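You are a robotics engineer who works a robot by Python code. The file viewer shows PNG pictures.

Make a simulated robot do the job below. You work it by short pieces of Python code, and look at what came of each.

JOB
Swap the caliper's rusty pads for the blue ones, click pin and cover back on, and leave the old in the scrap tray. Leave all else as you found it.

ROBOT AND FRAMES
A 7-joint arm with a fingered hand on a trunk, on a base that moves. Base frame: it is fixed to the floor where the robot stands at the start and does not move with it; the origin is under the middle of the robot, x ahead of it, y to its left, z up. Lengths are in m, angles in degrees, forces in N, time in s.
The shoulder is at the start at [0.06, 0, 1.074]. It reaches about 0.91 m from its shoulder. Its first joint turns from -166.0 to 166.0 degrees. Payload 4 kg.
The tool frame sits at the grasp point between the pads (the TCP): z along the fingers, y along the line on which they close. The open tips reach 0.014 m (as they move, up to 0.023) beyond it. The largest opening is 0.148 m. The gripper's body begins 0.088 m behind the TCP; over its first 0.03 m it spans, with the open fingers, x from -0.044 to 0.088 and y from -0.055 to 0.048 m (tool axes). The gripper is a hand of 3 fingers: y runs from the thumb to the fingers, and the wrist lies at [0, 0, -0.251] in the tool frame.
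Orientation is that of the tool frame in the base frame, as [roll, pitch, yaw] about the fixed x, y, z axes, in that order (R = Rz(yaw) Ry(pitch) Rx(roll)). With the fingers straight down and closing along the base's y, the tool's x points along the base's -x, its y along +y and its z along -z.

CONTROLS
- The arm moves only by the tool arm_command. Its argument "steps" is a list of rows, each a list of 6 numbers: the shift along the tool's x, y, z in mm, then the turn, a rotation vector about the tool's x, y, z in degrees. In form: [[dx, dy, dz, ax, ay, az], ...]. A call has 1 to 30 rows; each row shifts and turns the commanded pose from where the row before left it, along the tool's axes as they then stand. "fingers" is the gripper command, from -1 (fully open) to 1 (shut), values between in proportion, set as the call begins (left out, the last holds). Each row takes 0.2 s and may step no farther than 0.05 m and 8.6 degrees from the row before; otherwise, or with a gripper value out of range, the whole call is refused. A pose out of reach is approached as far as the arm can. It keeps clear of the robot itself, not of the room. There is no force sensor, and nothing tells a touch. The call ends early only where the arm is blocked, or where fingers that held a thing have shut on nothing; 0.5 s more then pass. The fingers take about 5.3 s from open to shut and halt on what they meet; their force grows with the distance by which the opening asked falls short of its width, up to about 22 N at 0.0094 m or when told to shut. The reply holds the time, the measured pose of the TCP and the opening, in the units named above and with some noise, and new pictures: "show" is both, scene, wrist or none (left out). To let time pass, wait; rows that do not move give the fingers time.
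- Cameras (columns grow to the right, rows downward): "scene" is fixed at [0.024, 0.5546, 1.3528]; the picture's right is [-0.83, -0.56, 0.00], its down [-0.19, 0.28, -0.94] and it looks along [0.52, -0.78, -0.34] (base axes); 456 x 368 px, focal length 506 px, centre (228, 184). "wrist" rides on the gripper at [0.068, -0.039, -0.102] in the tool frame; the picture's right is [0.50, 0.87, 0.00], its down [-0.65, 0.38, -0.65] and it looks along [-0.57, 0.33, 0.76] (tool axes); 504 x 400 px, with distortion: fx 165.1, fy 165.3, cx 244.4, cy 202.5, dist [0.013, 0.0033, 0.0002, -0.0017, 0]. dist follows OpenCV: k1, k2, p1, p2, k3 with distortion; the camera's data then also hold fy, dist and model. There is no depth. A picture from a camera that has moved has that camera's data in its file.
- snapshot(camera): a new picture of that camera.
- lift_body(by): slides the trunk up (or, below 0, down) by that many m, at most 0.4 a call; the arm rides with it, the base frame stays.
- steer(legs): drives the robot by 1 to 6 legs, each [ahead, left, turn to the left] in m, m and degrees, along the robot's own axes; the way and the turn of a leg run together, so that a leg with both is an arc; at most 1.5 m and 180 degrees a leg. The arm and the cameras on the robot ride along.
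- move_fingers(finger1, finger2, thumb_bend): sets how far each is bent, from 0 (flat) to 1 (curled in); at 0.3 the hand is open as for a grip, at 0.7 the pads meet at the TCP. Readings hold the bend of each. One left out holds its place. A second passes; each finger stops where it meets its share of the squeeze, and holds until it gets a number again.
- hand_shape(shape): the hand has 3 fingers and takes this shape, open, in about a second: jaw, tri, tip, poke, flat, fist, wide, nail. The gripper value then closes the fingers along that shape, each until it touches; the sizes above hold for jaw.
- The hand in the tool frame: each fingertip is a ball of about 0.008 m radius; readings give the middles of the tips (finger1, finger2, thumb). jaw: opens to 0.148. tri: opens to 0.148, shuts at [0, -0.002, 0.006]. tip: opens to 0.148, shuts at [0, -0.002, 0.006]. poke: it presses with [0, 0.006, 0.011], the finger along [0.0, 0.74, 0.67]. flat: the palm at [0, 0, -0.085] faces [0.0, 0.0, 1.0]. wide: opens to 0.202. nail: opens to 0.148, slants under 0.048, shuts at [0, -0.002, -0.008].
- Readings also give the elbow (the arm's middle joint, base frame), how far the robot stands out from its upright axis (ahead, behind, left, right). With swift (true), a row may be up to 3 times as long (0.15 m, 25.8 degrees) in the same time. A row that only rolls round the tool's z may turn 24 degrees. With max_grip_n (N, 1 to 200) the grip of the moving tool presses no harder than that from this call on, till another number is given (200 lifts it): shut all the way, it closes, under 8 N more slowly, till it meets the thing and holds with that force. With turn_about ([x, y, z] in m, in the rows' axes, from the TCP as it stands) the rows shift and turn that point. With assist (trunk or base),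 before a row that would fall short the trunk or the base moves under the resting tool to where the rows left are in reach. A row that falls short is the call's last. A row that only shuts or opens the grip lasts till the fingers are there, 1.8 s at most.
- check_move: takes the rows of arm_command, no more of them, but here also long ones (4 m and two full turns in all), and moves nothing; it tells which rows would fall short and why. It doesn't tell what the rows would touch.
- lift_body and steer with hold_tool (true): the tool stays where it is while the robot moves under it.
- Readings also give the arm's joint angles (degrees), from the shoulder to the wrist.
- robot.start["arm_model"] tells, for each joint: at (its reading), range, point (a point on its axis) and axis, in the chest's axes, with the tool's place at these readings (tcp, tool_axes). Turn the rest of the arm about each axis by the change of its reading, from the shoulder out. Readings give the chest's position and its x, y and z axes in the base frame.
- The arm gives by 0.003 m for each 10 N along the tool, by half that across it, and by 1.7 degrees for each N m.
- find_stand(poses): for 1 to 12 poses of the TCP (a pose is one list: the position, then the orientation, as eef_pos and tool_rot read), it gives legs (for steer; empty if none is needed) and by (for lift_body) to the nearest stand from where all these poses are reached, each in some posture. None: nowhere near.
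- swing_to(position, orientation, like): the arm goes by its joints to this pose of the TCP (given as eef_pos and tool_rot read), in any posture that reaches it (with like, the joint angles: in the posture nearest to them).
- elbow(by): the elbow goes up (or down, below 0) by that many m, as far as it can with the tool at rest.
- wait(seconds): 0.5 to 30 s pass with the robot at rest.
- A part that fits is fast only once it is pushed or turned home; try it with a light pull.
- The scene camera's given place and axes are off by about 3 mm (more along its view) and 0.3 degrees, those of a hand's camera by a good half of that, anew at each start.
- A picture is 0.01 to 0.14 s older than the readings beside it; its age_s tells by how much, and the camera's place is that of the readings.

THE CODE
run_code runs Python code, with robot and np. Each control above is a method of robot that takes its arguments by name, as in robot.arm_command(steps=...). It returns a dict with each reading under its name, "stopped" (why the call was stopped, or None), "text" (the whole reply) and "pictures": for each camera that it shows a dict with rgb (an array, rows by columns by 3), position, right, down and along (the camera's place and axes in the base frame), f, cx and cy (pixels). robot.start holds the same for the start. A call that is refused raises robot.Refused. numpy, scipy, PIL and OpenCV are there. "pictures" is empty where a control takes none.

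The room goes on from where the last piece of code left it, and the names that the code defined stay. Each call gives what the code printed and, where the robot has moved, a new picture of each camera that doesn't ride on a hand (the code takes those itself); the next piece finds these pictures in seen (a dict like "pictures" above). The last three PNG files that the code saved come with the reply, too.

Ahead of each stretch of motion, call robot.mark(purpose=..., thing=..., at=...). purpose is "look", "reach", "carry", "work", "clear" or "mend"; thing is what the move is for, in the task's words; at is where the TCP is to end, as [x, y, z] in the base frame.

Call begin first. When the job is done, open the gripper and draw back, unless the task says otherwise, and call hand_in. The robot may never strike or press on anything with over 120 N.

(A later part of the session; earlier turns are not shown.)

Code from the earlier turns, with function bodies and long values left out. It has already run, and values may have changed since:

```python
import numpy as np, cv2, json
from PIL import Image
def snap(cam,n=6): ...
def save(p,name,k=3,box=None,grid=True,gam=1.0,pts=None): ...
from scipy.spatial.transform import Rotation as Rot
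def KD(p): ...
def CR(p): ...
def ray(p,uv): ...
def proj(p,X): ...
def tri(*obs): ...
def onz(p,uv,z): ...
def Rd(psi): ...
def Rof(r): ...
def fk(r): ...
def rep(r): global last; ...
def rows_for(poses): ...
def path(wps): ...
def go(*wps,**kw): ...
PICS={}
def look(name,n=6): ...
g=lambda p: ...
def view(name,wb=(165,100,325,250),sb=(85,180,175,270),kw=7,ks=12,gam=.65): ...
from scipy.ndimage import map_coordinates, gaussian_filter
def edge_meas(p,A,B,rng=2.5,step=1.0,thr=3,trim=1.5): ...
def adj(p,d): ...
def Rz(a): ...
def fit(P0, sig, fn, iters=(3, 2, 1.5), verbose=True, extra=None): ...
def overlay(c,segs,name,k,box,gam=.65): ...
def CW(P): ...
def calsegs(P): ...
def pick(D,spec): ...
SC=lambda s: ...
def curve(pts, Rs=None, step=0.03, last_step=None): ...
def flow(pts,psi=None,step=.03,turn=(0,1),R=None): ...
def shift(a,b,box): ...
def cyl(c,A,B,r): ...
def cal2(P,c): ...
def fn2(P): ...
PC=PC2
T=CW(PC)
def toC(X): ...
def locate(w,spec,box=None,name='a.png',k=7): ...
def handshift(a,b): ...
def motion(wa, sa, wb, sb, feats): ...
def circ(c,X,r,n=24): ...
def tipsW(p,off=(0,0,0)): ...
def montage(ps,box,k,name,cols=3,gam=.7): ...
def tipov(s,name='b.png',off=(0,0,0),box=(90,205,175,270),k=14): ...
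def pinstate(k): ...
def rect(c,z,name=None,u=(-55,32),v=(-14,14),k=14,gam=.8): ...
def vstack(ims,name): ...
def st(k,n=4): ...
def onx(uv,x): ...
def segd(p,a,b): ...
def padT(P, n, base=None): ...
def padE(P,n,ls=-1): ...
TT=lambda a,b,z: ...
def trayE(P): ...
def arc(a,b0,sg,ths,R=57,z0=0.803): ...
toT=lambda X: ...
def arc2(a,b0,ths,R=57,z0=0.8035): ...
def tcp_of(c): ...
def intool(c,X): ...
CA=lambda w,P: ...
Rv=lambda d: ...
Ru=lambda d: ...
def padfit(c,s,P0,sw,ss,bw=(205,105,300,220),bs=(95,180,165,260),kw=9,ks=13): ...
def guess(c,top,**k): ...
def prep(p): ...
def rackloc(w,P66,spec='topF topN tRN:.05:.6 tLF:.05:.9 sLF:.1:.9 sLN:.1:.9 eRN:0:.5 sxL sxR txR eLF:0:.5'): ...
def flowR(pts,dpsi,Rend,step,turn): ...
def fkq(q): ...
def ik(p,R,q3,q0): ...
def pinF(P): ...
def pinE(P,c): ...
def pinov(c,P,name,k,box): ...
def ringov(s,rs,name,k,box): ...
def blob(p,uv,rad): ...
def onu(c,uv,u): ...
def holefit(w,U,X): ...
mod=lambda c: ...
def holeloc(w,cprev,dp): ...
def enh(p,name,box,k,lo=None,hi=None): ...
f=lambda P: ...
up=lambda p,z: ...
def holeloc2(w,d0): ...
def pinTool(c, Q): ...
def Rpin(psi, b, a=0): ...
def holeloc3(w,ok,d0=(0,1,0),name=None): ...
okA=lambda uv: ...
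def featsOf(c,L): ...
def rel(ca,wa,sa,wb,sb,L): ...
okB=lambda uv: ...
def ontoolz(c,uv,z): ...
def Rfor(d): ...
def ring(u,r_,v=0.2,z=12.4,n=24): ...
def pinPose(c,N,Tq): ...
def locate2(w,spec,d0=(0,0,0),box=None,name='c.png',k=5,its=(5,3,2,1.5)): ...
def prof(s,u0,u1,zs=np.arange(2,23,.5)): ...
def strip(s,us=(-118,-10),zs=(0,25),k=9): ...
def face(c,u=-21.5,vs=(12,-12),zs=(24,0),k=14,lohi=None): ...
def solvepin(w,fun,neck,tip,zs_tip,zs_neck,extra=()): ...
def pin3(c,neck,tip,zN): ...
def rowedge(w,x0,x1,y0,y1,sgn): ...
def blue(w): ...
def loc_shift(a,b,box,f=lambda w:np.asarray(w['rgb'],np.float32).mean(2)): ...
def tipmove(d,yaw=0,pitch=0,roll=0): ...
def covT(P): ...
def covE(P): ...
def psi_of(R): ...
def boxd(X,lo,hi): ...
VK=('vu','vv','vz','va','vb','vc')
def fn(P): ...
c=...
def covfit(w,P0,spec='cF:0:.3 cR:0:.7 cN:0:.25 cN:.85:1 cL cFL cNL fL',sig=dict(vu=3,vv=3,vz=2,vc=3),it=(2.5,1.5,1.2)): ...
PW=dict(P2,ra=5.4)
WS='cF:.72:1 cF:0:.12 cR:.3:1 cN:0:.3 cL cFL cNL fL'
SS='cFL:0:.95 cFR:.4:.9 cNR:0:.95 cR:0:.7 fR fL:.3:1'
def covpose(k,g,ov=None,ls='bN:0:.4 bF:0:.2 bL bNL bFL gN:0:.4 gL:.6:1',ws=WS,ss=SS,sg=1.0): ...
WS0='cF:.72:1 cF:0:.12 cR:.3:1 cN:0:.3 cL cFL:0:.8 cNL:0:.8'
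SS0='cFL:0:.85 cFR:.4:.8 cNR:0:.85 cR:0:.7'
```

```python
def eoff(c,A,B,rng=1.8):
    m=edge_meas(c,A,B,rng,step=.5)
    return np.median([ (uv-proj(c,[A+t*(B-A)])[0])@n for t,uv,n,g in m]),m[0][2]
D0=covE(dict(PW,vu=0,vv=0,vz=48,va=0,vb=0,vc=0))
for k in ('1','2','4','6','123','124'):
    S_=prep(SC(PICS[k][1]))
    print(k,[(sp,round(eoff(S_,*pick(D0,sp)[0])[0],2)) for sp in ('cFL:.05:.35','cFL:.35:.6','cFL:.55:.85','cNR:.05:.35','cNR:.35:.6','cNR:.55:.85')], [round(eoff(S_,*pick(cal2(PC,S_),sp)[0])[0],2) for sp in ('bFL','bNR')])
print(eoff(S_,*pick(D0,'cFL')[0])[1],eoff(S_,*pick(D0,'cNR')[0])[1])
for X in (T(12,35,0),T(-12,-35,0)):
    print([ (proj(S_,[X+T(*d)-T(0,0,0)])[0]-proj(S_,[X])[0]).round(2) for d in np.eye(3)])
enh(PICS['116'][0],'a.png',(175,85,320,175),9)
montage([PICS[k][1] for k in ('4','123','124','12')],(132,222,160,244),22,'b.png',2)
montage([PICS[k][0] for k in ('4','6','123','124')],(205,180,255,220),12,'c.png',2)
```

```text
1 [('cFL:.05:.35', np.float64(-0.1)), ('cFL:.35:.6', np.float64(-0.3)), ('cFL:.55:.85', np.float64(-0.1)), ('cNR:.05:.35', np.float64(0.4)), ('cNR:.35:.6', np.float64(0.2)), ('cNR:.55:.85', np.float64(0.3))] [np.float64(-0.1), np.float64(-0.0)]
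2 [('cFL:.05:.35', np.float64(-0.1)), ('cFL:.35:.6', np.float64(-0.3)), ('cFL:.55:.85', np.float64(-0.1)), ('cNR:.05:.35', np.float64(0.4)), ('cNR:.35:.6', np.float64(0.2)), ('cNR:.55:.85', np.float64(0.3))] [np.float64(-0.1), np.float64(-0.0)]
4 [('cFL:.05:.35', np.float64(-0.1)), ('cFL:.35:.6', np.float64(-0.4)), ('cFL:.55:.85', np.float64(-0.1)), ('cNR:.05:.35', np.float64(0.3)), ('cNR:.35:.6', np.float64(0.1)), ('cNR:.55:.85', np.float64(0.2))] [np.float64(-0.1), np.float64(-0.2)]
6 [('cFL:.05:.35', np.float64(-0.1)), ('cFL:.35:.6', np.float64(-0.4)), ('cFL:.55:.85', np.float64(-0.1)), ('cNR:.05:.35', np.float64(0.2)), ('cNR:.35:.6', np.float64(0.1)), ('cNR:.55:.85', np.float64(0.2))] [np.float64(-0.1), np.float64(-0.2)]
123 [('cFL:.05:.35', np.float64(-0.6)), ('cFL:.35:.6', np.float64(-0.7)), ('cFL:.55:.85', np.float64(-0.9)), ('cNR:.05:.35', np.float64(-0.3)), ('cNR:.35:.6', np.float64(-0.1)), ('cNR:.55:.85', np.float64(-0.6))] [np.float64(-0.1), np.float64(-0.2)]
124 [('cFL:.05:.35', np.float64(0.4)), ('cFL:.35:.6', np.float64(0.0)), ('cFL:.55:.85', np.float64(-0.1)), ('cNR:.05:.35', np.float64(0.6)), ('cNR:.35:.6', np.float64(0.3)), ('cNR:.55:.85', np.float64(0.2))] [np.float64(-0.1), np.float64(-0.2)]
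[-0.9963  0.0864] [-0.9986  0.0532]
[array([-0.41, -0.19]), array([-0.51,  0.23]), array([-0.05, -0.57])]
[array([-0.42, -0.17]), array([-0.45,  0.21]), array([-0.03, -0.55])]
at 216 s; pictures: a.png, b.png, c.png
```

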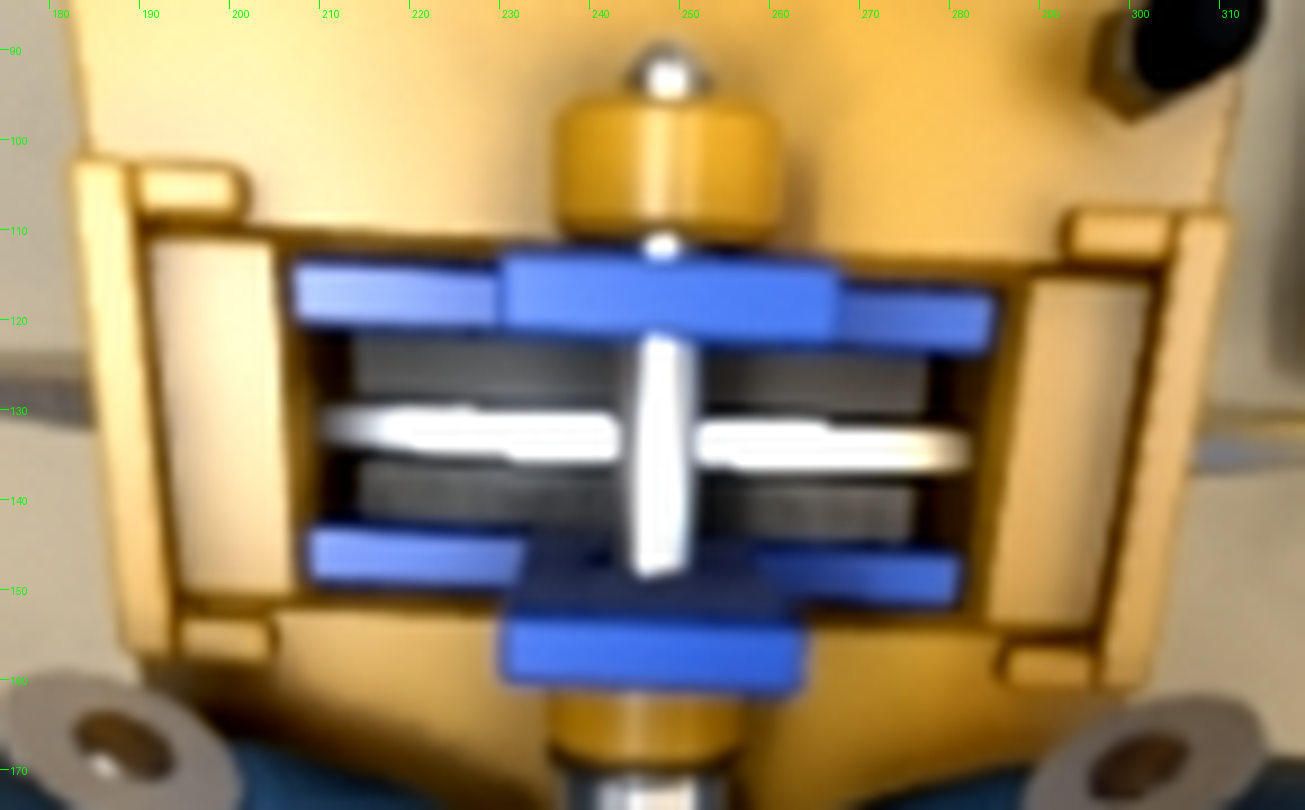

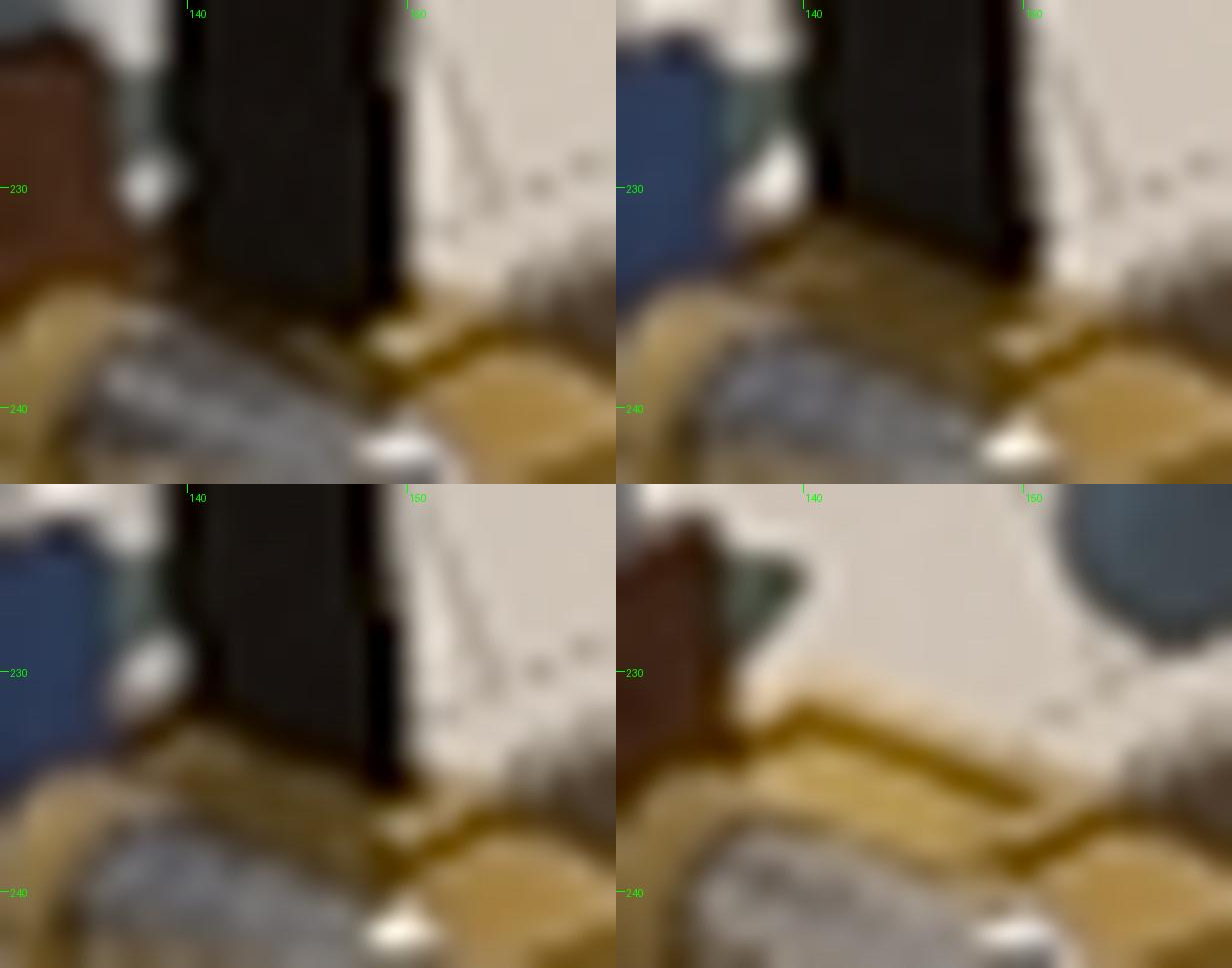

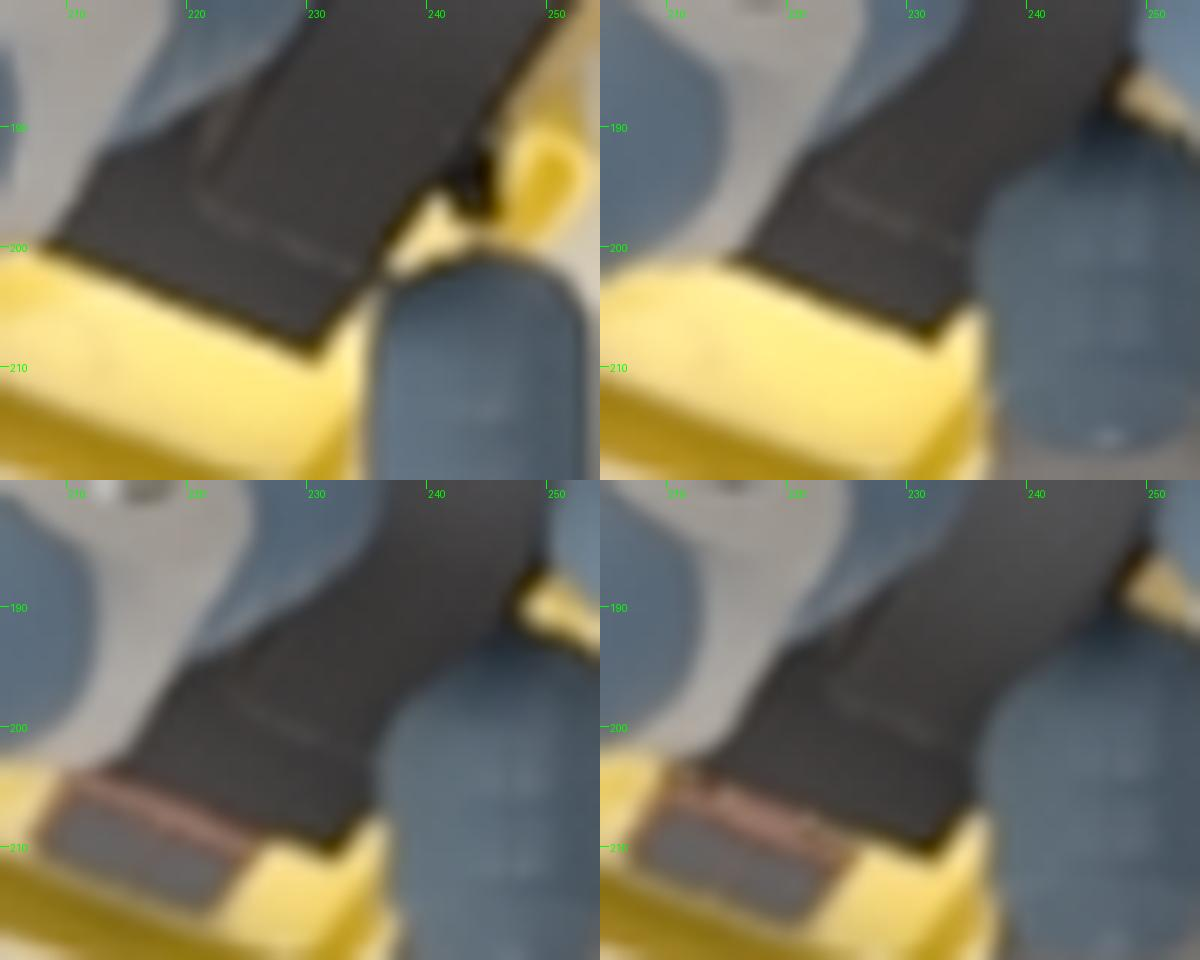

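```python
ls='bN:0:.4 bF:0:.2 bL bNL bFL gN:0:.4 gL:.6:1'
import io,contextlib
def qloc(k):
    with contextlib.redirect_stdout(io.StringIO()): return locate(PICS[k][0],ls)
CC={k:qloc(k) for k in ('2','4','5','6','124')}
def rect(c,fn,a,b,st=.1):
    A,B=np.meshgrid(np.arange(*a,st),np.arange(*b,st));X=np.array([fn(x,y) for x,y in ((0,0),(1,0),(0,1))])
    Q=X[0]+A.reshape(-1,1)*(X[1]-X[0])+B.reshape(-1,1)*(X[2]-X[0]);q=proj(c,Q)
    return np.stack([map_coordinates(np.asarray(c['rgb'],float)[...,i],[q[:,1],q[:,0]],order=3).reshape(A.shape) for i in range(3)],-1)
ims=[rect(CC[k],lambda x,y:T(x,-y,3),(-36,36),(-48,-18)) for k in ('4','6','124')]
Image.fromarray(np.clip(np.vstack(ims),0,255).astype(np.uint8)).resize((1080,1350)).save('a.png')
for k,c in CC.items():
    print(k,[(sp,float(round(eoff(c,*pick(D0,sp)[0],rng=2.2)[0],2))) for sp in ('cFL:.05:.35','cFL:.35:.6','cFL:.6:.85','cNL:.6:.85','cF:.8:1','cF:0:.12','cN:0:.3')])
c=CC['124']
for sp in ('cFL:.6:.85','cFL:.05:.35','cNL:.6:.85','cF:.8:1','cF:0:.12','cN:0:.3'):
    A,B=pick(D0,sp)[0];n=eoff(c,A,B,2.2)[1];X=(A+B)/2
    print(sp,[float(round((proj(c,[X+T(*d)-T(0,0,0)])[0]-proj(c,[X])[0])@n,2)) for d in np.eye(3)])
```

```text
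numpy/_core/fromnumeric.py:3860: RuntimeWarning: Mean of empty slice.
  return _methods._mean(a, axis=axis, dtype=dtype,
numpy/_core/_methods.py:144: RuntimeWarning: invalid value encountered in scalar divide
  ret = ret.dtype.type(ret / rcount)
Traceback (most recent call last):
  File "code176", line 13, in <module>
    print(k,[(sp,float(round(eoff(c,*pick(D0,sp)[0],rng=2.2)[0],2))) for sp in ('cFL:.05:.35','cFL:.35:.6','cFL:.6:.85','cNL:.6:.85','cF:.8:1','cF:0:.12','cN:0:.3')])
                             ~~~~^^^^^^^^^^^^^^^^^^^^^^^^^^^
  File "code175", line 3, in eoff
    return np.median([ (uv-proj(c,[A+t*(B-A)])[0])@n for t,uv,n,g in m]),m[0][2]
                                                                         ~^^^
IndexError: list index out of range
at 216 s; pictures: a.png
```

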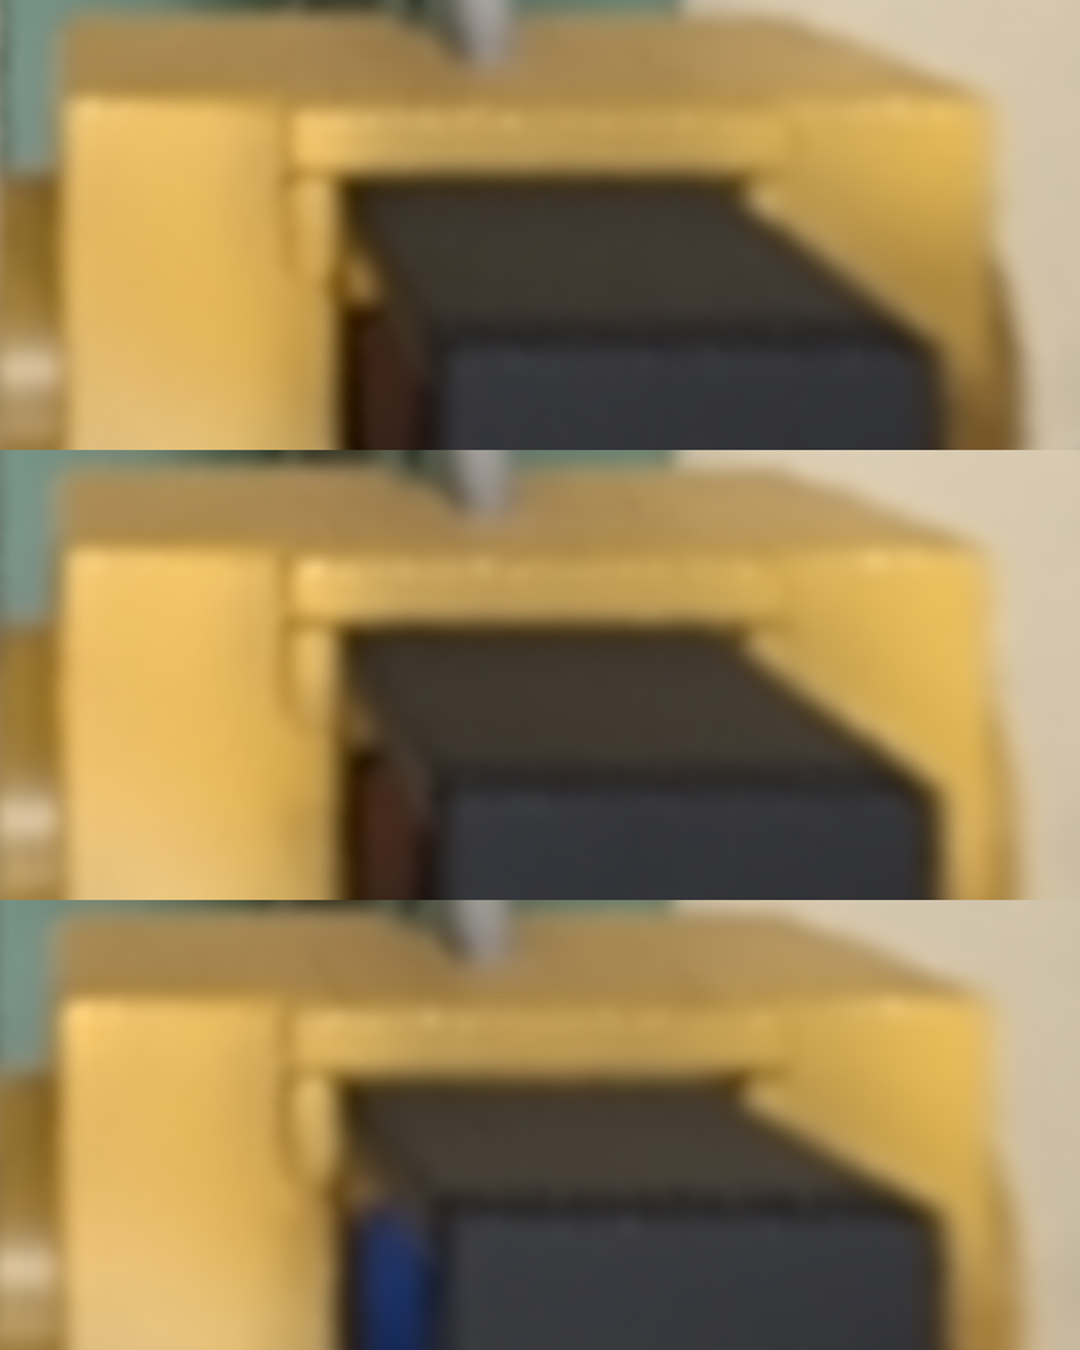

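```python
def eo(c,A,B,rng=2.0):
    m=edge_meas(c,A,B,rng,step=.4)
    return float(np.mean([(uv-proj(c,[A+t*(B-A)])[0])@n for t,uv,n,g in m])) if m else np.nan
for va in (-2.45,):
    Q=Rot.from_euler('x',va,degrees=True).as_matrix();o=np.array([0,35,0])+Q@np.array([0,-35,48])
    D1=covE(dict(PW,vu=o[0],vv=o[1],vz=o[2],va=va,vb=0,vc=0))
    sps=('cFL:.05:.35','cFL:.35:.6','cFL:.6:.85','cF:.88:1','cF:0:.12','cN:0:.3','cR:.6:1','cL')
    for k,c in CC.items():
        print(k,[(sp,round(eo(c,*pick(D1 if k=='124' else D0,sp)[0]),2)) for sp in sps])
    for sp in sps:
        c=CC['124'];A,B=pick(D1,sp)[0];a,b=proj(c,[A,B]);n=np.array([-(b-a)[1],(b-a)[0]]);n/=np.linalg.norm(n);X=(A+B)/2
        print(sp,[float(round((proj(c,[X+T(*d)-T(0,0,0)])[0]-proj(c,[X])[0])@n,2)) for d in np.eye(3)])
    sps=('cFL:.05:.45','cFL:.45:.85','cNR:.05:.45','cNR:.45:.85','cR:0:.7','cF:0:.15')
    for k in CC:
        S_=prep(SC(PICS[k][1]));print(k,[(sp,round(eo(S_,*pick(D1 if k=='124' else D0,sp)[0]),2)) for sp in sps])
    for sp in sps:
        c=S_;A,B=pick(D1,sp)[0];a,b=proj(c,[A,B]);n=np.array([-(b-a)[1],(b-a)[0]]);n/=np.linalg.norm(n);X=(A+B)/2
        print(sp,[float(round((proj(c,[X+T(*d)-T(0,0,0)])[0]-proj(c,[X])[0])@n,2)) for d in np.eye(3)])
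```

```text
2 [('cFL:.05:.35', 0.48), ('cFL:.35:.6', 0.37), ('cFL:.6:.85', 0.35), ('cF:.88:1', 0.92), ('cF:0:.12', -0.06), ('cN:0:.3', 0.34), ('cR:.6:1', -0.93), ('cL', -0.69)]
4 [('cFL:.05:.35', 0.07), ('cFL:.35:.6', 0.2), ('cFL:.6:.85', 0.07), ('cF:.88:1', 0.87), ('cF:0:.12', 0.51), ('cN:0:.3', 0.56), ('cR:.6:1', -0.7), ('cL', -0.64)]
5 [('cFL:.05:.35', 0.16), ('cFL:.35:.6', 0.2), ('cFL:.6:.85', 0.05), ('cF:.88:1', 0.85), ('cF:0:.12', 0.49), ('cN:0:.3', 0.49), ('cR:.6:1', -0.69), ('cL', -0.58)]
6 [('cFL:.05:.35', 0.12), ('cFL:.35:.6', 0.08), ('cFL:.6:.85', 0.1), ('cF:.88:1', 1.1), ('cF:0:.12', 0.8), ('cN:0:.3', 0.8), ('cR:.6:1', -1.02), ('cL', -0.66)]
124 [('cFL:.05:.35', 0.11), ('cFL:.35:.6', -0.1), ('cFL:.6:.85', -0.3), ('cF:.88:1', 0.68), ('cF:0:.12', 0.65), ('cN:0:.3', 0.48), ('cR:.6:1', -0.02), ('cL', -0.47)]
cFL:.05:.35 [0.68, 1.13, -0.05]
cFL:.35:.6 [0.63, 1.05, -0.05]
cFL:.6:.85 [0.6, 1.0, -0.04]
cF:.88:1 [-0.96, -0.02, -0.37]
cF:0:.12 [-1.21, -0.02, -0.47]
cN:0:.3 [-1.35, -0.01, -0.24]
cR:.6:1 [0.0, -0.77, 0.69]
cL [-0.0, -1.41, 0.39]
2 [('cFL:.05:.45', -0.05), ('cFL:.45:.85', -0.13), ('cNR:.05:.45', 0.34), ('cNR:.45:.85', 0.22), ('cR:0:.7', -0.22), ('cF:0:.15', 0.55)]
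4 [('cFL:.05:.45', -0.18), ('cFL:.45:.85', -0.19), ('cNR:.05:.45', 0.09), ('cNR:.45:.85', 0.19), ('cR:0:.7', -0.25), ('cF:0:.15', 0.45)]
5 [('cFL:.05:.45', -0.18), ('cFL:.45:.85', -0.19), ('cNR:.05:.45', 0.09), ('cNR:.45:.85', 0.19), ('cR:0:.7', -0.27), ('cF:0:.15', 0.5)]
6 [('cFL:.05:.45', -0.18), ('cFL:.45:.85', -0.19), ('cNR:.05:.45', 0.08), ('cNR:.45:.85', 0.19), ('cR:0:.7', -0.28), ('cF:0:.15', 0.5)]
124 [('cFL:.05:.45', -0.36), ('cFL:.45:.85', -0.48), ('cNR:.05:.45', -0.04), ('cNR:.45:.85', -0.12), ('cR:0:.7', 0.26), ('cF:0:.15', 0.52)]
cFL:.05:.45 [0.38, 0.54, -0.02]
cFL:.45:.85 [0.38, 0.54, -0.02]
cNR:.05:.45 [0.41, 0.47, -0.02]
cNR:.45:.85 [0.4, 0.47, -0.02]
cR:0:.7 [-0.0, -0.33, 0.52]
cF:0:.15 [-0.32, -0.02, -0.56]
at 216 s; pictures: none, as the robot has not moved
```

```python
robot.mark(purpose='work',thing='cover',at=T(4.5,1.5,58).round(4).tolist())
r=go((T(4.2,4.2,59.6),None,.0021))
w,s=look('125',8)
SPW=('cFL:.05:.35','cFL:.35:.6','cFL:.6:.8','cF:.88:1','cF:0:.12','cN:0:.3','cR:.6:1','cL')
SPS=('cFL:.05:.45','cFL:.45:.8','cNR:.05:.45','cNR:.45:.8','cR:0:.7','cF:0:.15')
REF=np.mean([[eo(CC[k],*pick(D0,sp)[0]) for sp in SPW]+[eo(prep(SC(PICS[k][1])),*pick(D0,sp)[0]) for sp in SPS] for k in ('4','5')],0)
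def cfine(k,g):
    c=qloc(k);S_=prep(SC(PICS[k][1]));x=np.array(g,float)
    mk=lambda x:dict(PW,**dict(zip(VK,x)))
    for it in range(4):
        D=covE(mk(x));J=[];b=[]
        for i,(cam,sp) in enumerate([(c,sp) for sp in SPW]+[(S_,sp) for sp in SPS]):
            A,B=pick(D,sp)[0];a_,b_=proj(cam,[A,B]);n=np.array([-(b_-a_)[1],(b_-a_)[0]]);n/=np.linalg.norm(n)
            e=eo(cam,A,B,2.2)-REF[i]
            if np.isnan(e):continue
            b.append(e/.12);J.append([(proj(cam,[np.mean(pick(covE(mk(x+d)),sp)[0],0)])[0]-proj(cam,[(A+B)/2])[0])@n/.12 for d in np.eye(6)])
        J.append([0,0,0,0,1/.6,0]);b.append(-x[4]/.6)
        d=np.linalg.lstsq(np.array(J),np.array(b),rcond=None)[0];x+=d
    F=covT(mk(x));print(k,'rib',x.round(2),'feet L',toC(F(0,35,0)).round(2),'R',toC(F(0,-35,0)).round(2),'tcp',toC(c['tcp']).round(2),'res',(np.array(b)*.12).round(2));return x
cfine('124',(0,2.3,50,-3,0,0));cfine('123',(0.5,-.5,52.5,-1,0,0));cfine('125',(0,2.3,51,-2.2,0,0))
montage([PICS[k][0] for k in ('124','125')],(220,85,300,165),7,'a.png',2)
montage([PICS[k][1] for k in ('124','125')],(92,200,165,265),9,'c.png',2)
```

```text
t 217.2 stop None pos [0.5685, 0.0373, 1.0496] rot [-179.8, 0.0, 84.9] err mm [ 1.3 -1.6  2.2] fk [ 1.4 -1.9  2.9] gap 0.011 bend [0.67, 0.67, 0.67]
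   tips [[9.9, 7.0, 7.5], [-9.4, 6.3, 7.7], [-0.3, -17.4, 8.6]] q [-13.3, 28.3, -13.5, 78.3, 6.6, 74.3, 4.7] chest [0.0005, -0.0001, 1.0747]
   extra {"joints allow a turn about the tool's z of": [200.0, -190.0]}
124 rib [-0.09  2.18 49.94 -3.2   0.05 -0.05] feet L [-0.11 34.45  0.07] R [ -0.16 -35.44   3.97] tcp [ 4.43  2.69 59.78] res [ 0.15  0.02  0.07  0.01  0.09 -0.04  0.04  0.11 -0.07 -0.05 -0.   -0.08  0.04  0.06 -0.01]
123 rib [ 0.55 -0.61 52.65 -1.32  0.11 -0.3 ] feet L [ 0.64 33.27  3.85] R [  0.28 -36.71   5.47] tcp [ 4.81  0.22 61.76] res [ 0.14 -0.   -0.03  0.06  0.07 -0.04  0.06  0.06 -0.03 -0.09  0.07  0.08 -0.01 -0.01 -0.02]
125 rib [-0.25  2.26 49.97 -3.2  -0.06 -0.14] feet L [-0.12 34.53  0.09] R [ -0.3  -35.37   3.99] tcp [ 4.62  2.8  61.25] res [ 0.11  0.1   0.07  0.06  0.16 -0.1   0.05  0.11 -0.07 -0.05  0.02 -0.06  0.04  0.06  0.02]
at 217 s; pictures: scene, a.png, c.png
```

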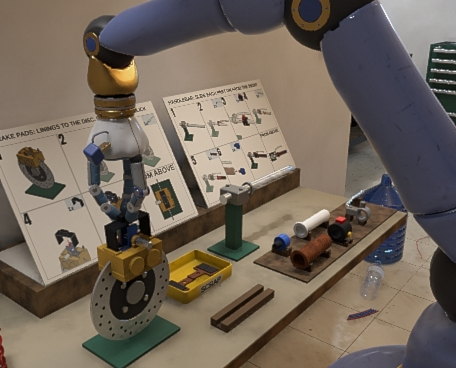

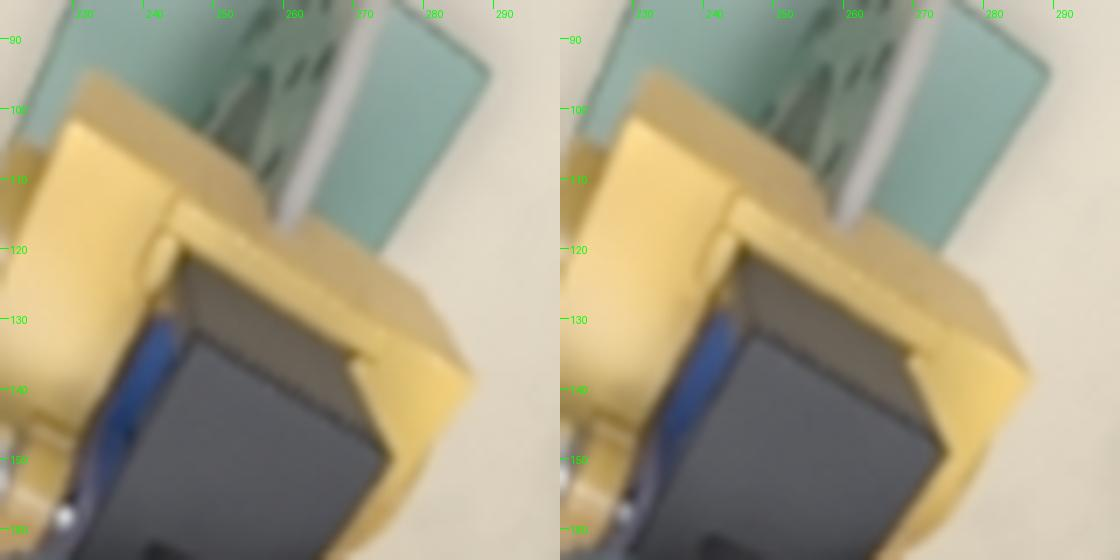

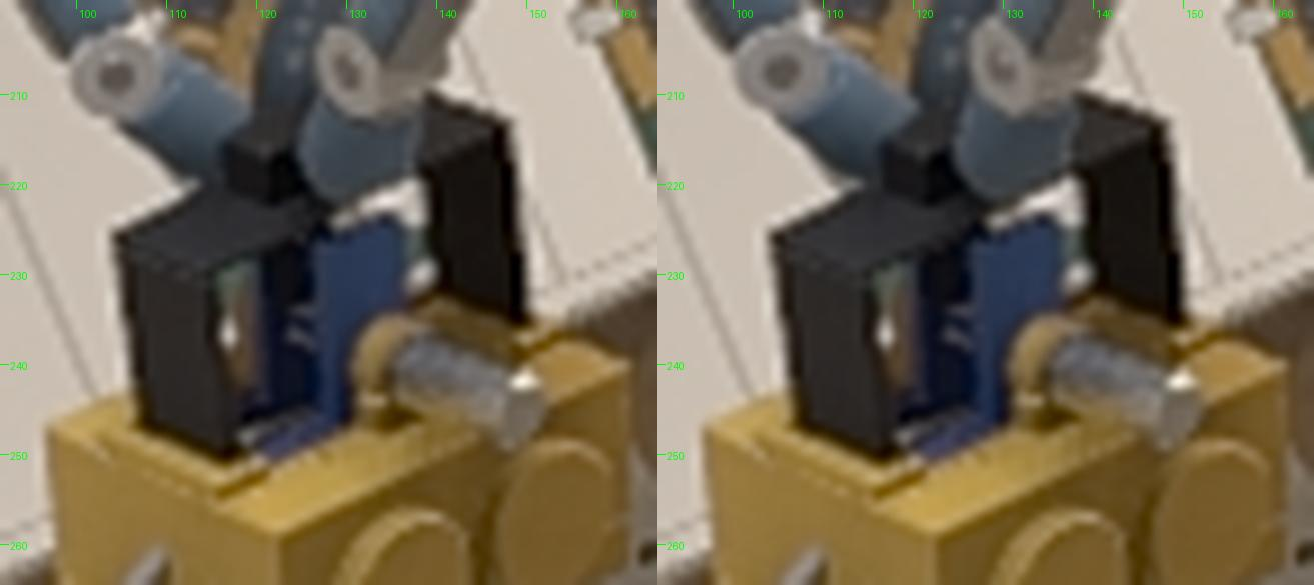

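```python
r=go((T(4.3,5.4,61.4),None,.003))
w,s=look('126',8)
x126=cfine('126',(0,3,51,-3,0,0))
montage([PICS[k][1] for k in ('125','126')],(92,200,165,265),9,'c.png',2)
```

```text
t 217.6 stop None pos [0.5667, 0.0375, 1.0492] rot [-179.8, 0.0, 84.9] err mm [-0.7 -2.6 -0. ] fk [ 0.6 -2.5  0.9] gap 0.011 bend [0.67, 0.67, 0.67]
   tips [[9.9, 7.0, 7.5], [-9.4, 6.3, 7.7], [-0.5, -16.6, 8.9]] q [-13.4, 28.2, -13.5, 78.5, 6.6, 74.2, 4.8] chest [0.0005, -0.0002, 1.0748]
   extra {"joints allow a turn about the tool's z of": [200.0, -190.0]}
126 rib [-0.6   2.47 50.15 -3.05 -0.13  0.05] feet L [-0.51 34.87  0.35] R [ -0.46 -35.03   4.08] tcp [ 4.45  2.91 61.09] res [ 0.13  0.1   0.07  0.03  0.1  -0.06  0.04  0.12 -0.05 -0.05 -0.01 -0.05  0.08  0.1   0.02]
at 218 s; pictures: scene, c.png
```

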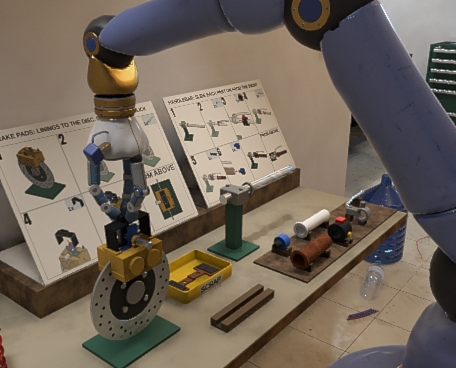

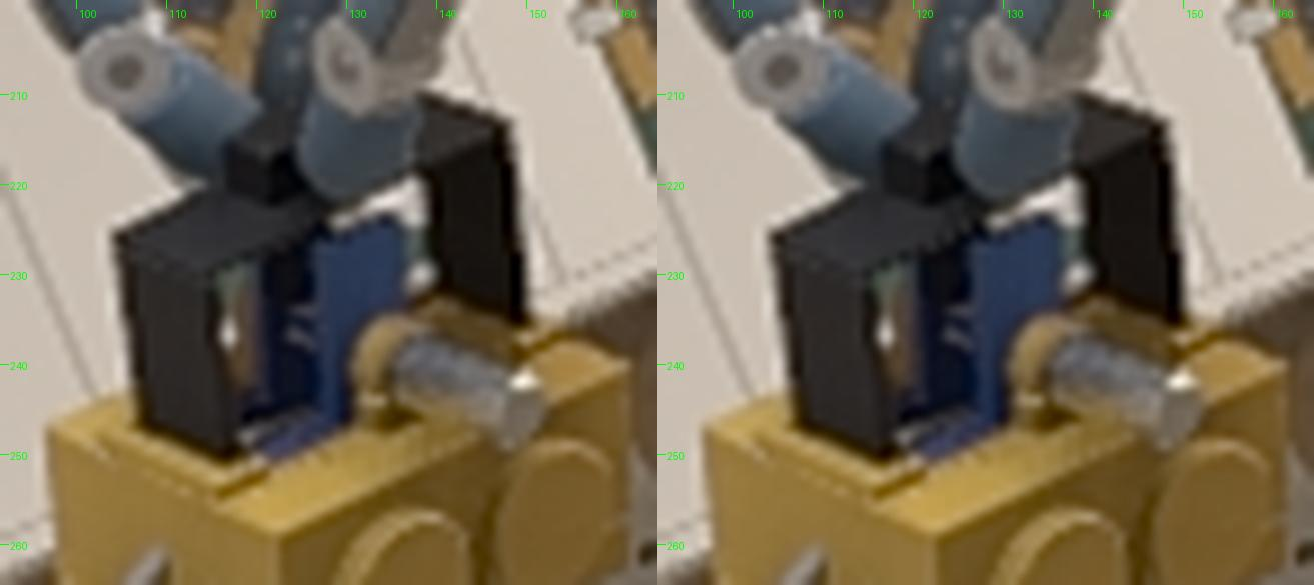

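```python
r=go((T(4.9,5.4,61.4),None,.003),(T(4.9,4.9,58.5),None,.003),(T(4.9,3.4,55.6),None,.002))
w,s=look('127',8)
montage([PICS[k][1] for k in ('4','127')],(92,200,165,265),9,'c.png',2)
x127=cfine('127',(0,1.2,49,-1.5,0,0))
```

```text
t 218.8 stop None pos [0.57, 0.0355, 1.0474] rot [-179.9, 0.0, 84.9] err mm [ 2.2 -2.5  4. ] fk [ 0.6 -2.   3.3] gap 0.0124 bend [0.67, 0.67, 0.66]
   tips [[9.6, 8.0, 7.4], [-10.1, 7.9, 6.7], [-0.4, -18.4, 7.0]] q [-13.2, 28.4, -13.4, 78.8, 6.6, 73.7, 4.5] chest [0.0004, -0.0005, 1.0748]
   extra {"joints allow a turn about the tool's z of": [200.0, -190.0]}
127 rib [ 0.3   0.09 48.1  -0.29 -0.08 -0.08] feet L [ 0.42 34.85 -0.07] R [  0.32 -35.15   0.28] tcp [ 4.94  1.2  58.57] res [ 0.16 -0.04 -0.03  0.05  0.03  0.03  0.11  0.08  0.01 -0.03  0.19 -0.04 -0.1   0.01  0.02]
at 219 s; pictures: scene, c.png
```

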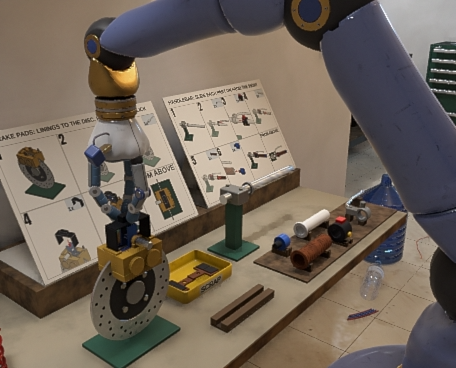

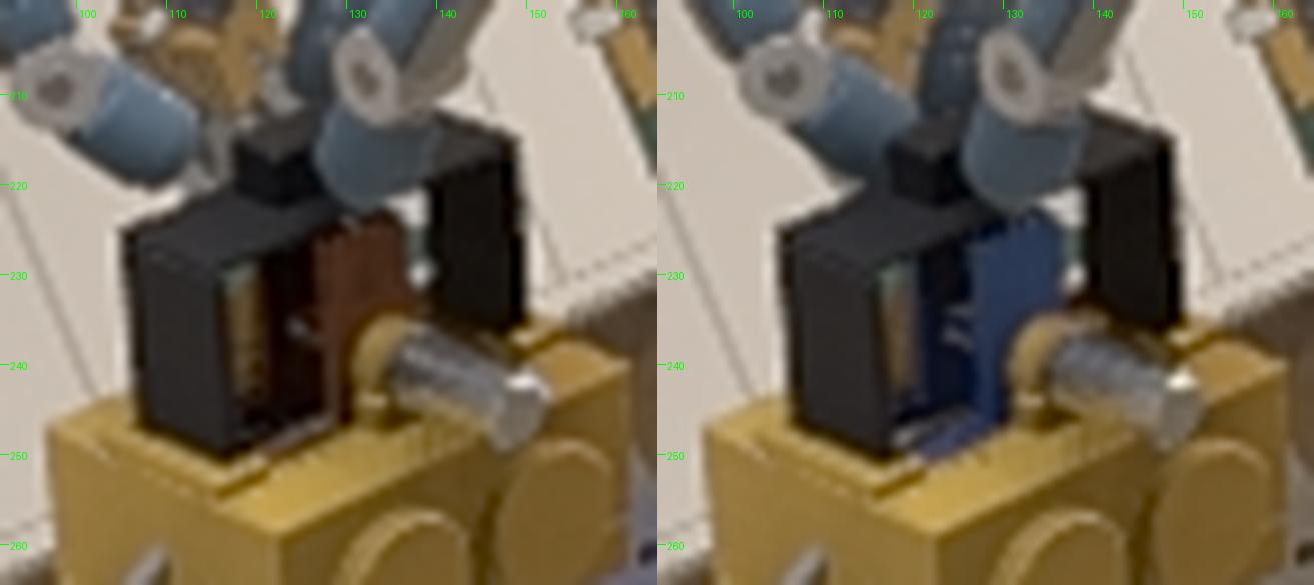

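```python
r=go((T(4.8,2.3,50.0),None,.002))
w,s=look('128',8)
montage([PICS[k][1] for k in ('4','128')],(92,200,165,265),9,'c.png',2)
x128=cfine('128',(0,0,48,0,0,0))
```

```text
t 219.9 stop None pos [0.5659, 0.0354, 1.0479] rot [179.8, -0.1, 85.0] err mm [-1.7 -1.6 10.1] fk [ 0.5 -1.3  9.4] gap 0.0109 bend [0.67, 0.67, 0.68]
   tips [[8.7, 6.7, 7.5], [-8.7, 7.3, 7.5], [-0.4, -17.2, 9.2]] q [-13.1, 28.3, -13.4, 78.9, 6.7, 73.4, 4.4] chest [-0.0009, -0.0005, 1.0744]
   extra {"joints allow a turn about the tool's z of": [200.0, -190.0]}
128 rib [ 0.24  0.02 48.07 -0.04  0.07  0.06] feet L [ 0.14 34.98  0.05] R [  0.22 -35.02   0.1 ] tcp [ 4.62  0.89 59.12] res [ 0.09 -0.08 -0.03  0.02  0.04 -0.02  0.04  0.07  0.03 -0.02  0.14 -0.06  0.    0.04  0.  ]
at 220 s; pictures: scene, c.png
```

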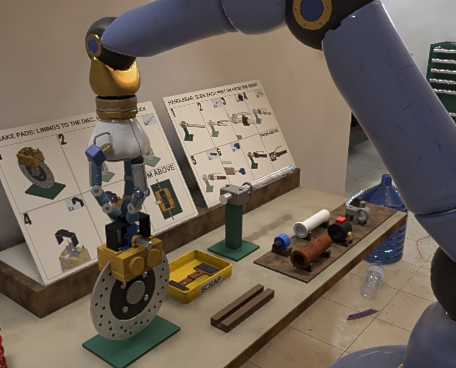

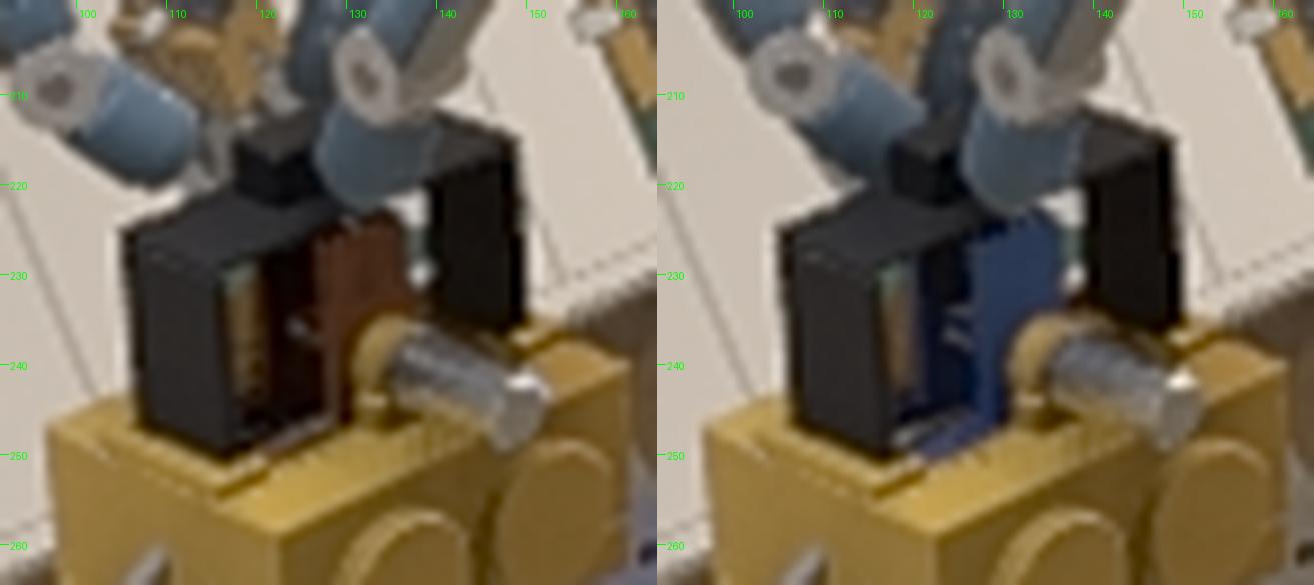

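```python
r=go((T(4.6,2.0,58.5),None,.0045),(T(4.6,2.0,61.2),None,.0015))
w,s=look('129',8)
montage([PICS[k][1] for k in ('128','129')],(92,200,165,265),9,'c.png',2)
x129=cfine('129',(0,0,48.3,0,0,0))
```

```text
t 221.0 stop None pos [0.567, 0.0365, 1.0504] rot [-179.9, -0.1, 84.9] err mm [-0.4 -0.2  1.4] fk [-0.1 -0.1  2. ] gap 0.0111 bend [0.67, 0.67, 0.66]
   tips [[10.4, 9.2, 5.8], [-10.4, 9.7, 6.4], [0.0, -14.8, 5.7]] q [-13.1, 28.1, -13.4, 78.4, 6.6, 74.3, 4.5] chest [-0.0004, 0.0004, 1.0742]
   extra {"joints allow a turn about the tool's z of": [200.0, -190.0]}
129 rib [ 1.15  0.39 52.65 -0.43  0.8  -0.23] feet L [ 0.61 35.03  4.39] R [  0.34 -34.96   4.92] tcp [ 4.13  1.34 62.21] res [ 0.17  0.03 -0.13  0.01 -0.22 -0.27 -0.06  0.01 -0.01 -0.14  0.07  0.   -0.01  0.04 -0.13]
at 221 s; pictures: scene, c.png
```

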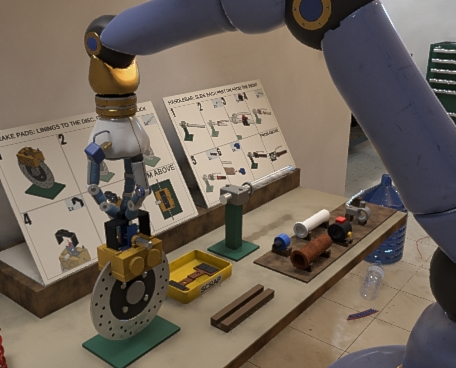

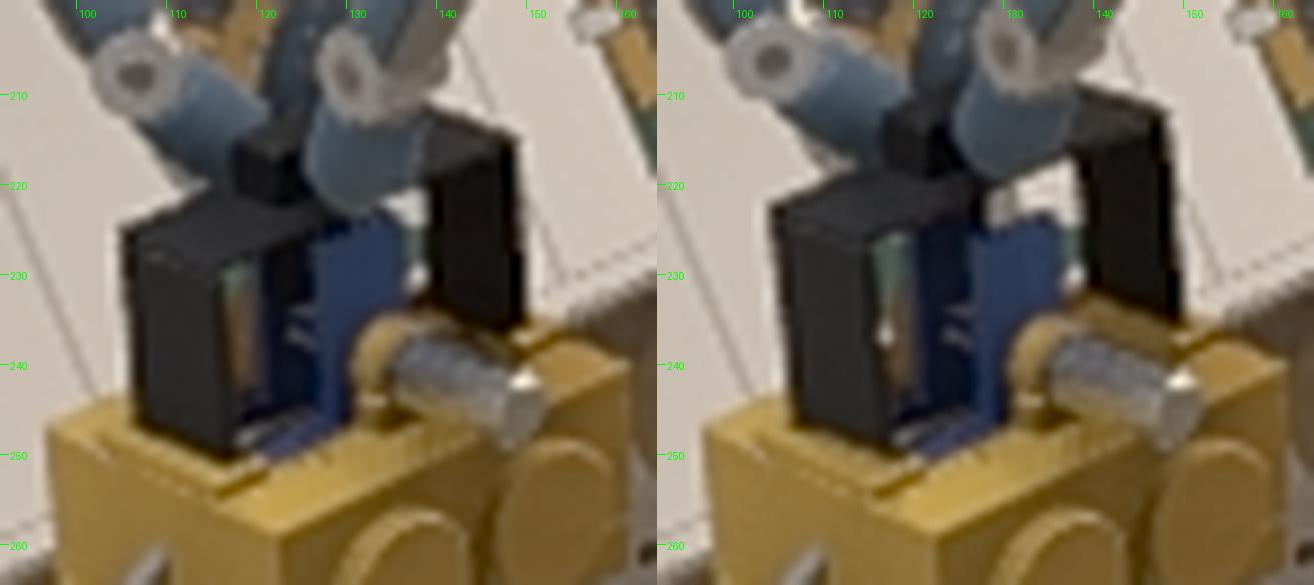

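```python
robot.mark(purpose='mend',thing='cover',at=T(4.2,1.3,58).round(4).tolist())
r=go((T(4.2,2.1,75),None,.007),(T(4.2,2.1,75),None,.007),(T(4.0,2.2,60.8),None,.005))
w,s=look('130',8)
montage([PICS[k][1] for k in ('129','130')],(92,200,165,265),9,'c.png',2)
x130=cfine('130',(0.5,0.3,52.8,-.4,0,0))
```

```text
t 222.7 stop None pos [0.5673, 0.0355, 1.0502] rot [-179.8, -0.1, 84.9] err mm [ 0.5 -1.4  1.6] fk [-0.2 -1.1  2.7] gap 0.0111 bend [0.67, 0.67, 0.67]
   tips [[10.1, 6.6, 7.6], [-10.4, 6.3, 8.3], [-0.1, -17.4, 7.9]] q [-13.0, 28.0, -13.3, 78.5, 6.5, 74.4, 4.5] chest [-0.0002, 0.0003, 1.0742]
   extra {"joints allow a turn about the tool's z of": [200.0, -190.0]}
130 rib [ 2.42 -1.34 49.85 -2.15  1.78 -1.61] feet L [ 1.82 31.86  0.59] R [ -0.07 -38.07   3.22] tcp [ 3.72  0.72 63.04] res [-0.63 -0.52  0.12 -0.22 -0.44 -0.53 -0.83 -0.61 -0.11 -0.22  0.14 -0.09 -0.55 -0.36]
at 223 s; pictures: scene, c.png
```

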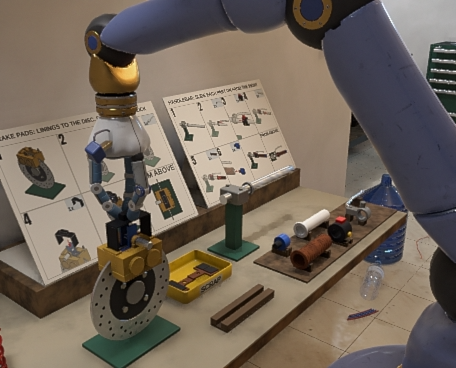

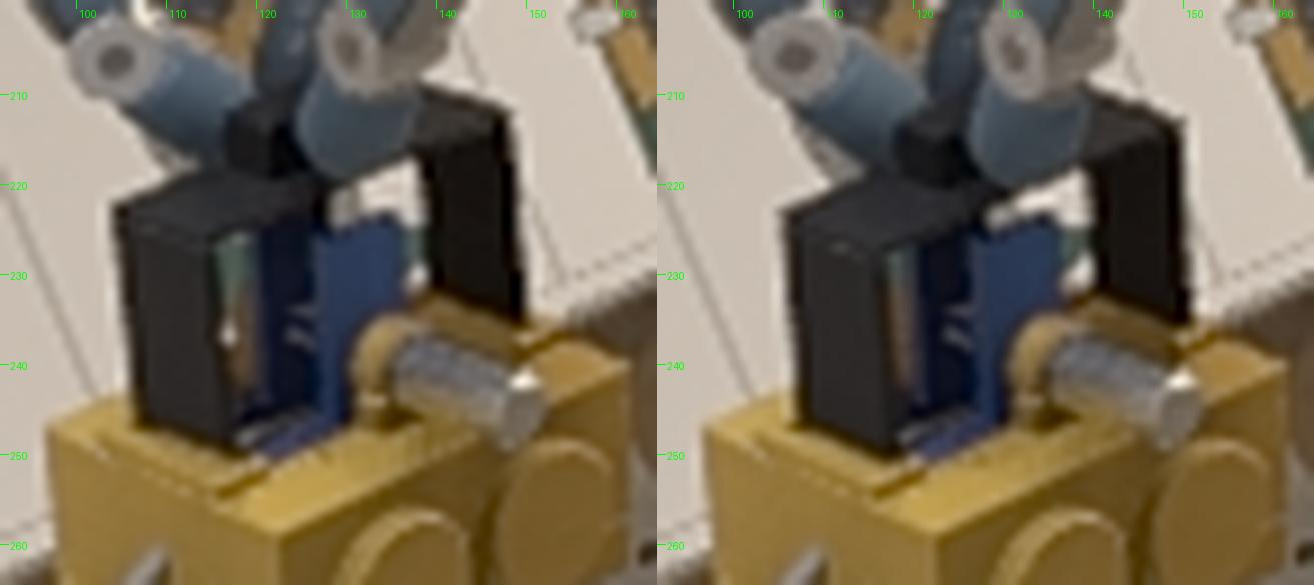

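```python
x130=cfine('130',(-1.6,-.2,52,-.4,0,0))
x130b=cfine('130',(-2.2,0.3,52,0,0,0))
overlay(qloc('130'),list(covE(dict(PW,**dict(zip(VK,x130)))).values()),'a.png',7,(190,85,310,225))
```

```text
130 rib [-1.8   0.1  51.98  0.08  0.16  0.09] feet L [-1.99 35.17  4.03] R [ -1.88 -34.83   3.93] tcp [ 3.72  0.72 63.04] res [ 0.02 -0.08  0.07  0.08  0.07 -0.09  0.01  0.01 -0.06 -0.06  0.15  0.04  0.05 -0.   -0.03]
130 rib [-1.8   0.1  51.98  0.07  0.15  0.09] feet L [-1.98 35.17  4.03] R [ -1.87 -34.83   3.94] tcp [ 3.72  0.72 63.04] res [ 0.02 -0.08  0.07  0.08  0.07 -0.09  0.02  0.   -0.06 -0.07  0.15  0.04  0.06  0.   -0.03]
at 223 s; pictures: a.png
```

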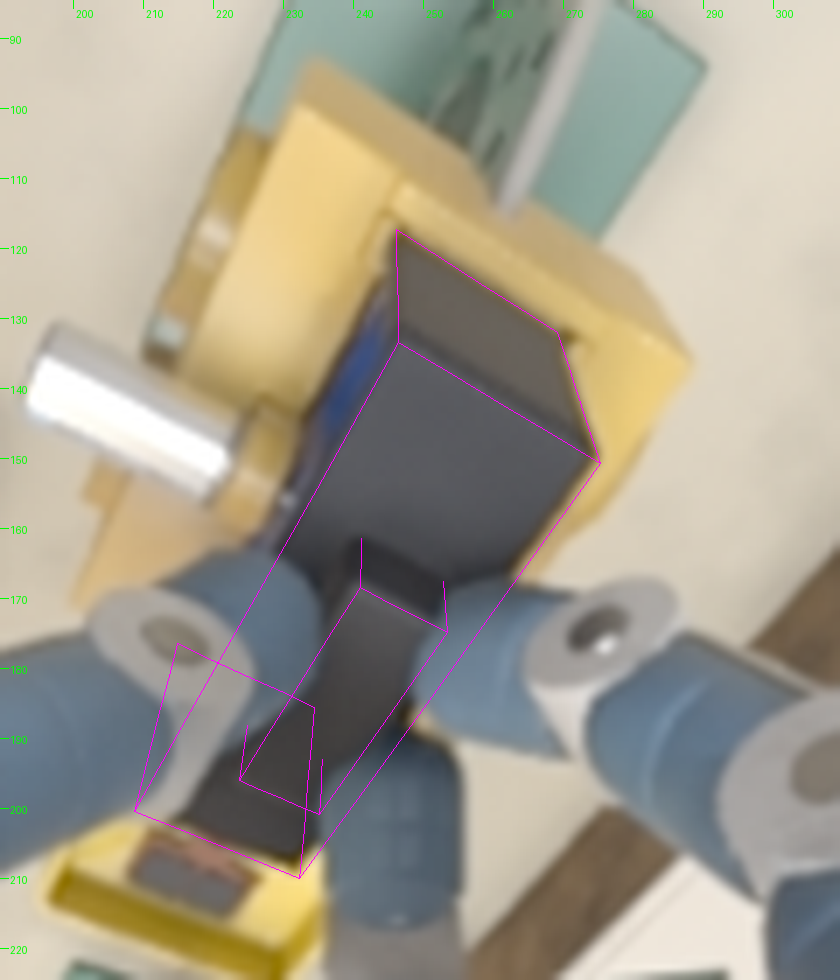

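```python
r=go((T(4.4,2.2,62.6),None,.003),(T(5.9,2.2,62.2),None,.003))
w,s=look('131',8)
x131=cfine('131',(-0.2,0,52.3,0,0,0))
```

```text
t 223.6 stop None pos [0.5698, 0.0364, 1.0515] rot [-179.8, -0.1, 84.9] err mm [ 1.1 -0.4  1.5] fk [-0.1 -0.8  2.4] gap 0.0125 bend [0.67, 0.67, 0.66]
   tips [[10.8, 8.3, 7.4], [-9.6, 8.5, 7.3], [-0.1, -17.4, 7.9]] q [-12.9, 28.3, -13.3, 77.8, 6.6, 74.8, 4.5] chest [-0.0001, 0.0004, 1.0742]
   extra {"joints allow a turn about the tool's z of": [200.0, -190.0]}
131 rib [ 1.45  0.51 54.61 -0.88 -0.13 -0.02] feet L [ 1.57 34.76  6.08] R [  1.55 -35.23   7.15] tcp [ 5.87  1.05 63.16] res [ 0.   -0.1   0.07  0.06  0.15 -0.21  0.04 -0.01 -0.02  0.05  0.09  0.16  0.04  0.03  0.01]
at 224 s; pictures: scene
```

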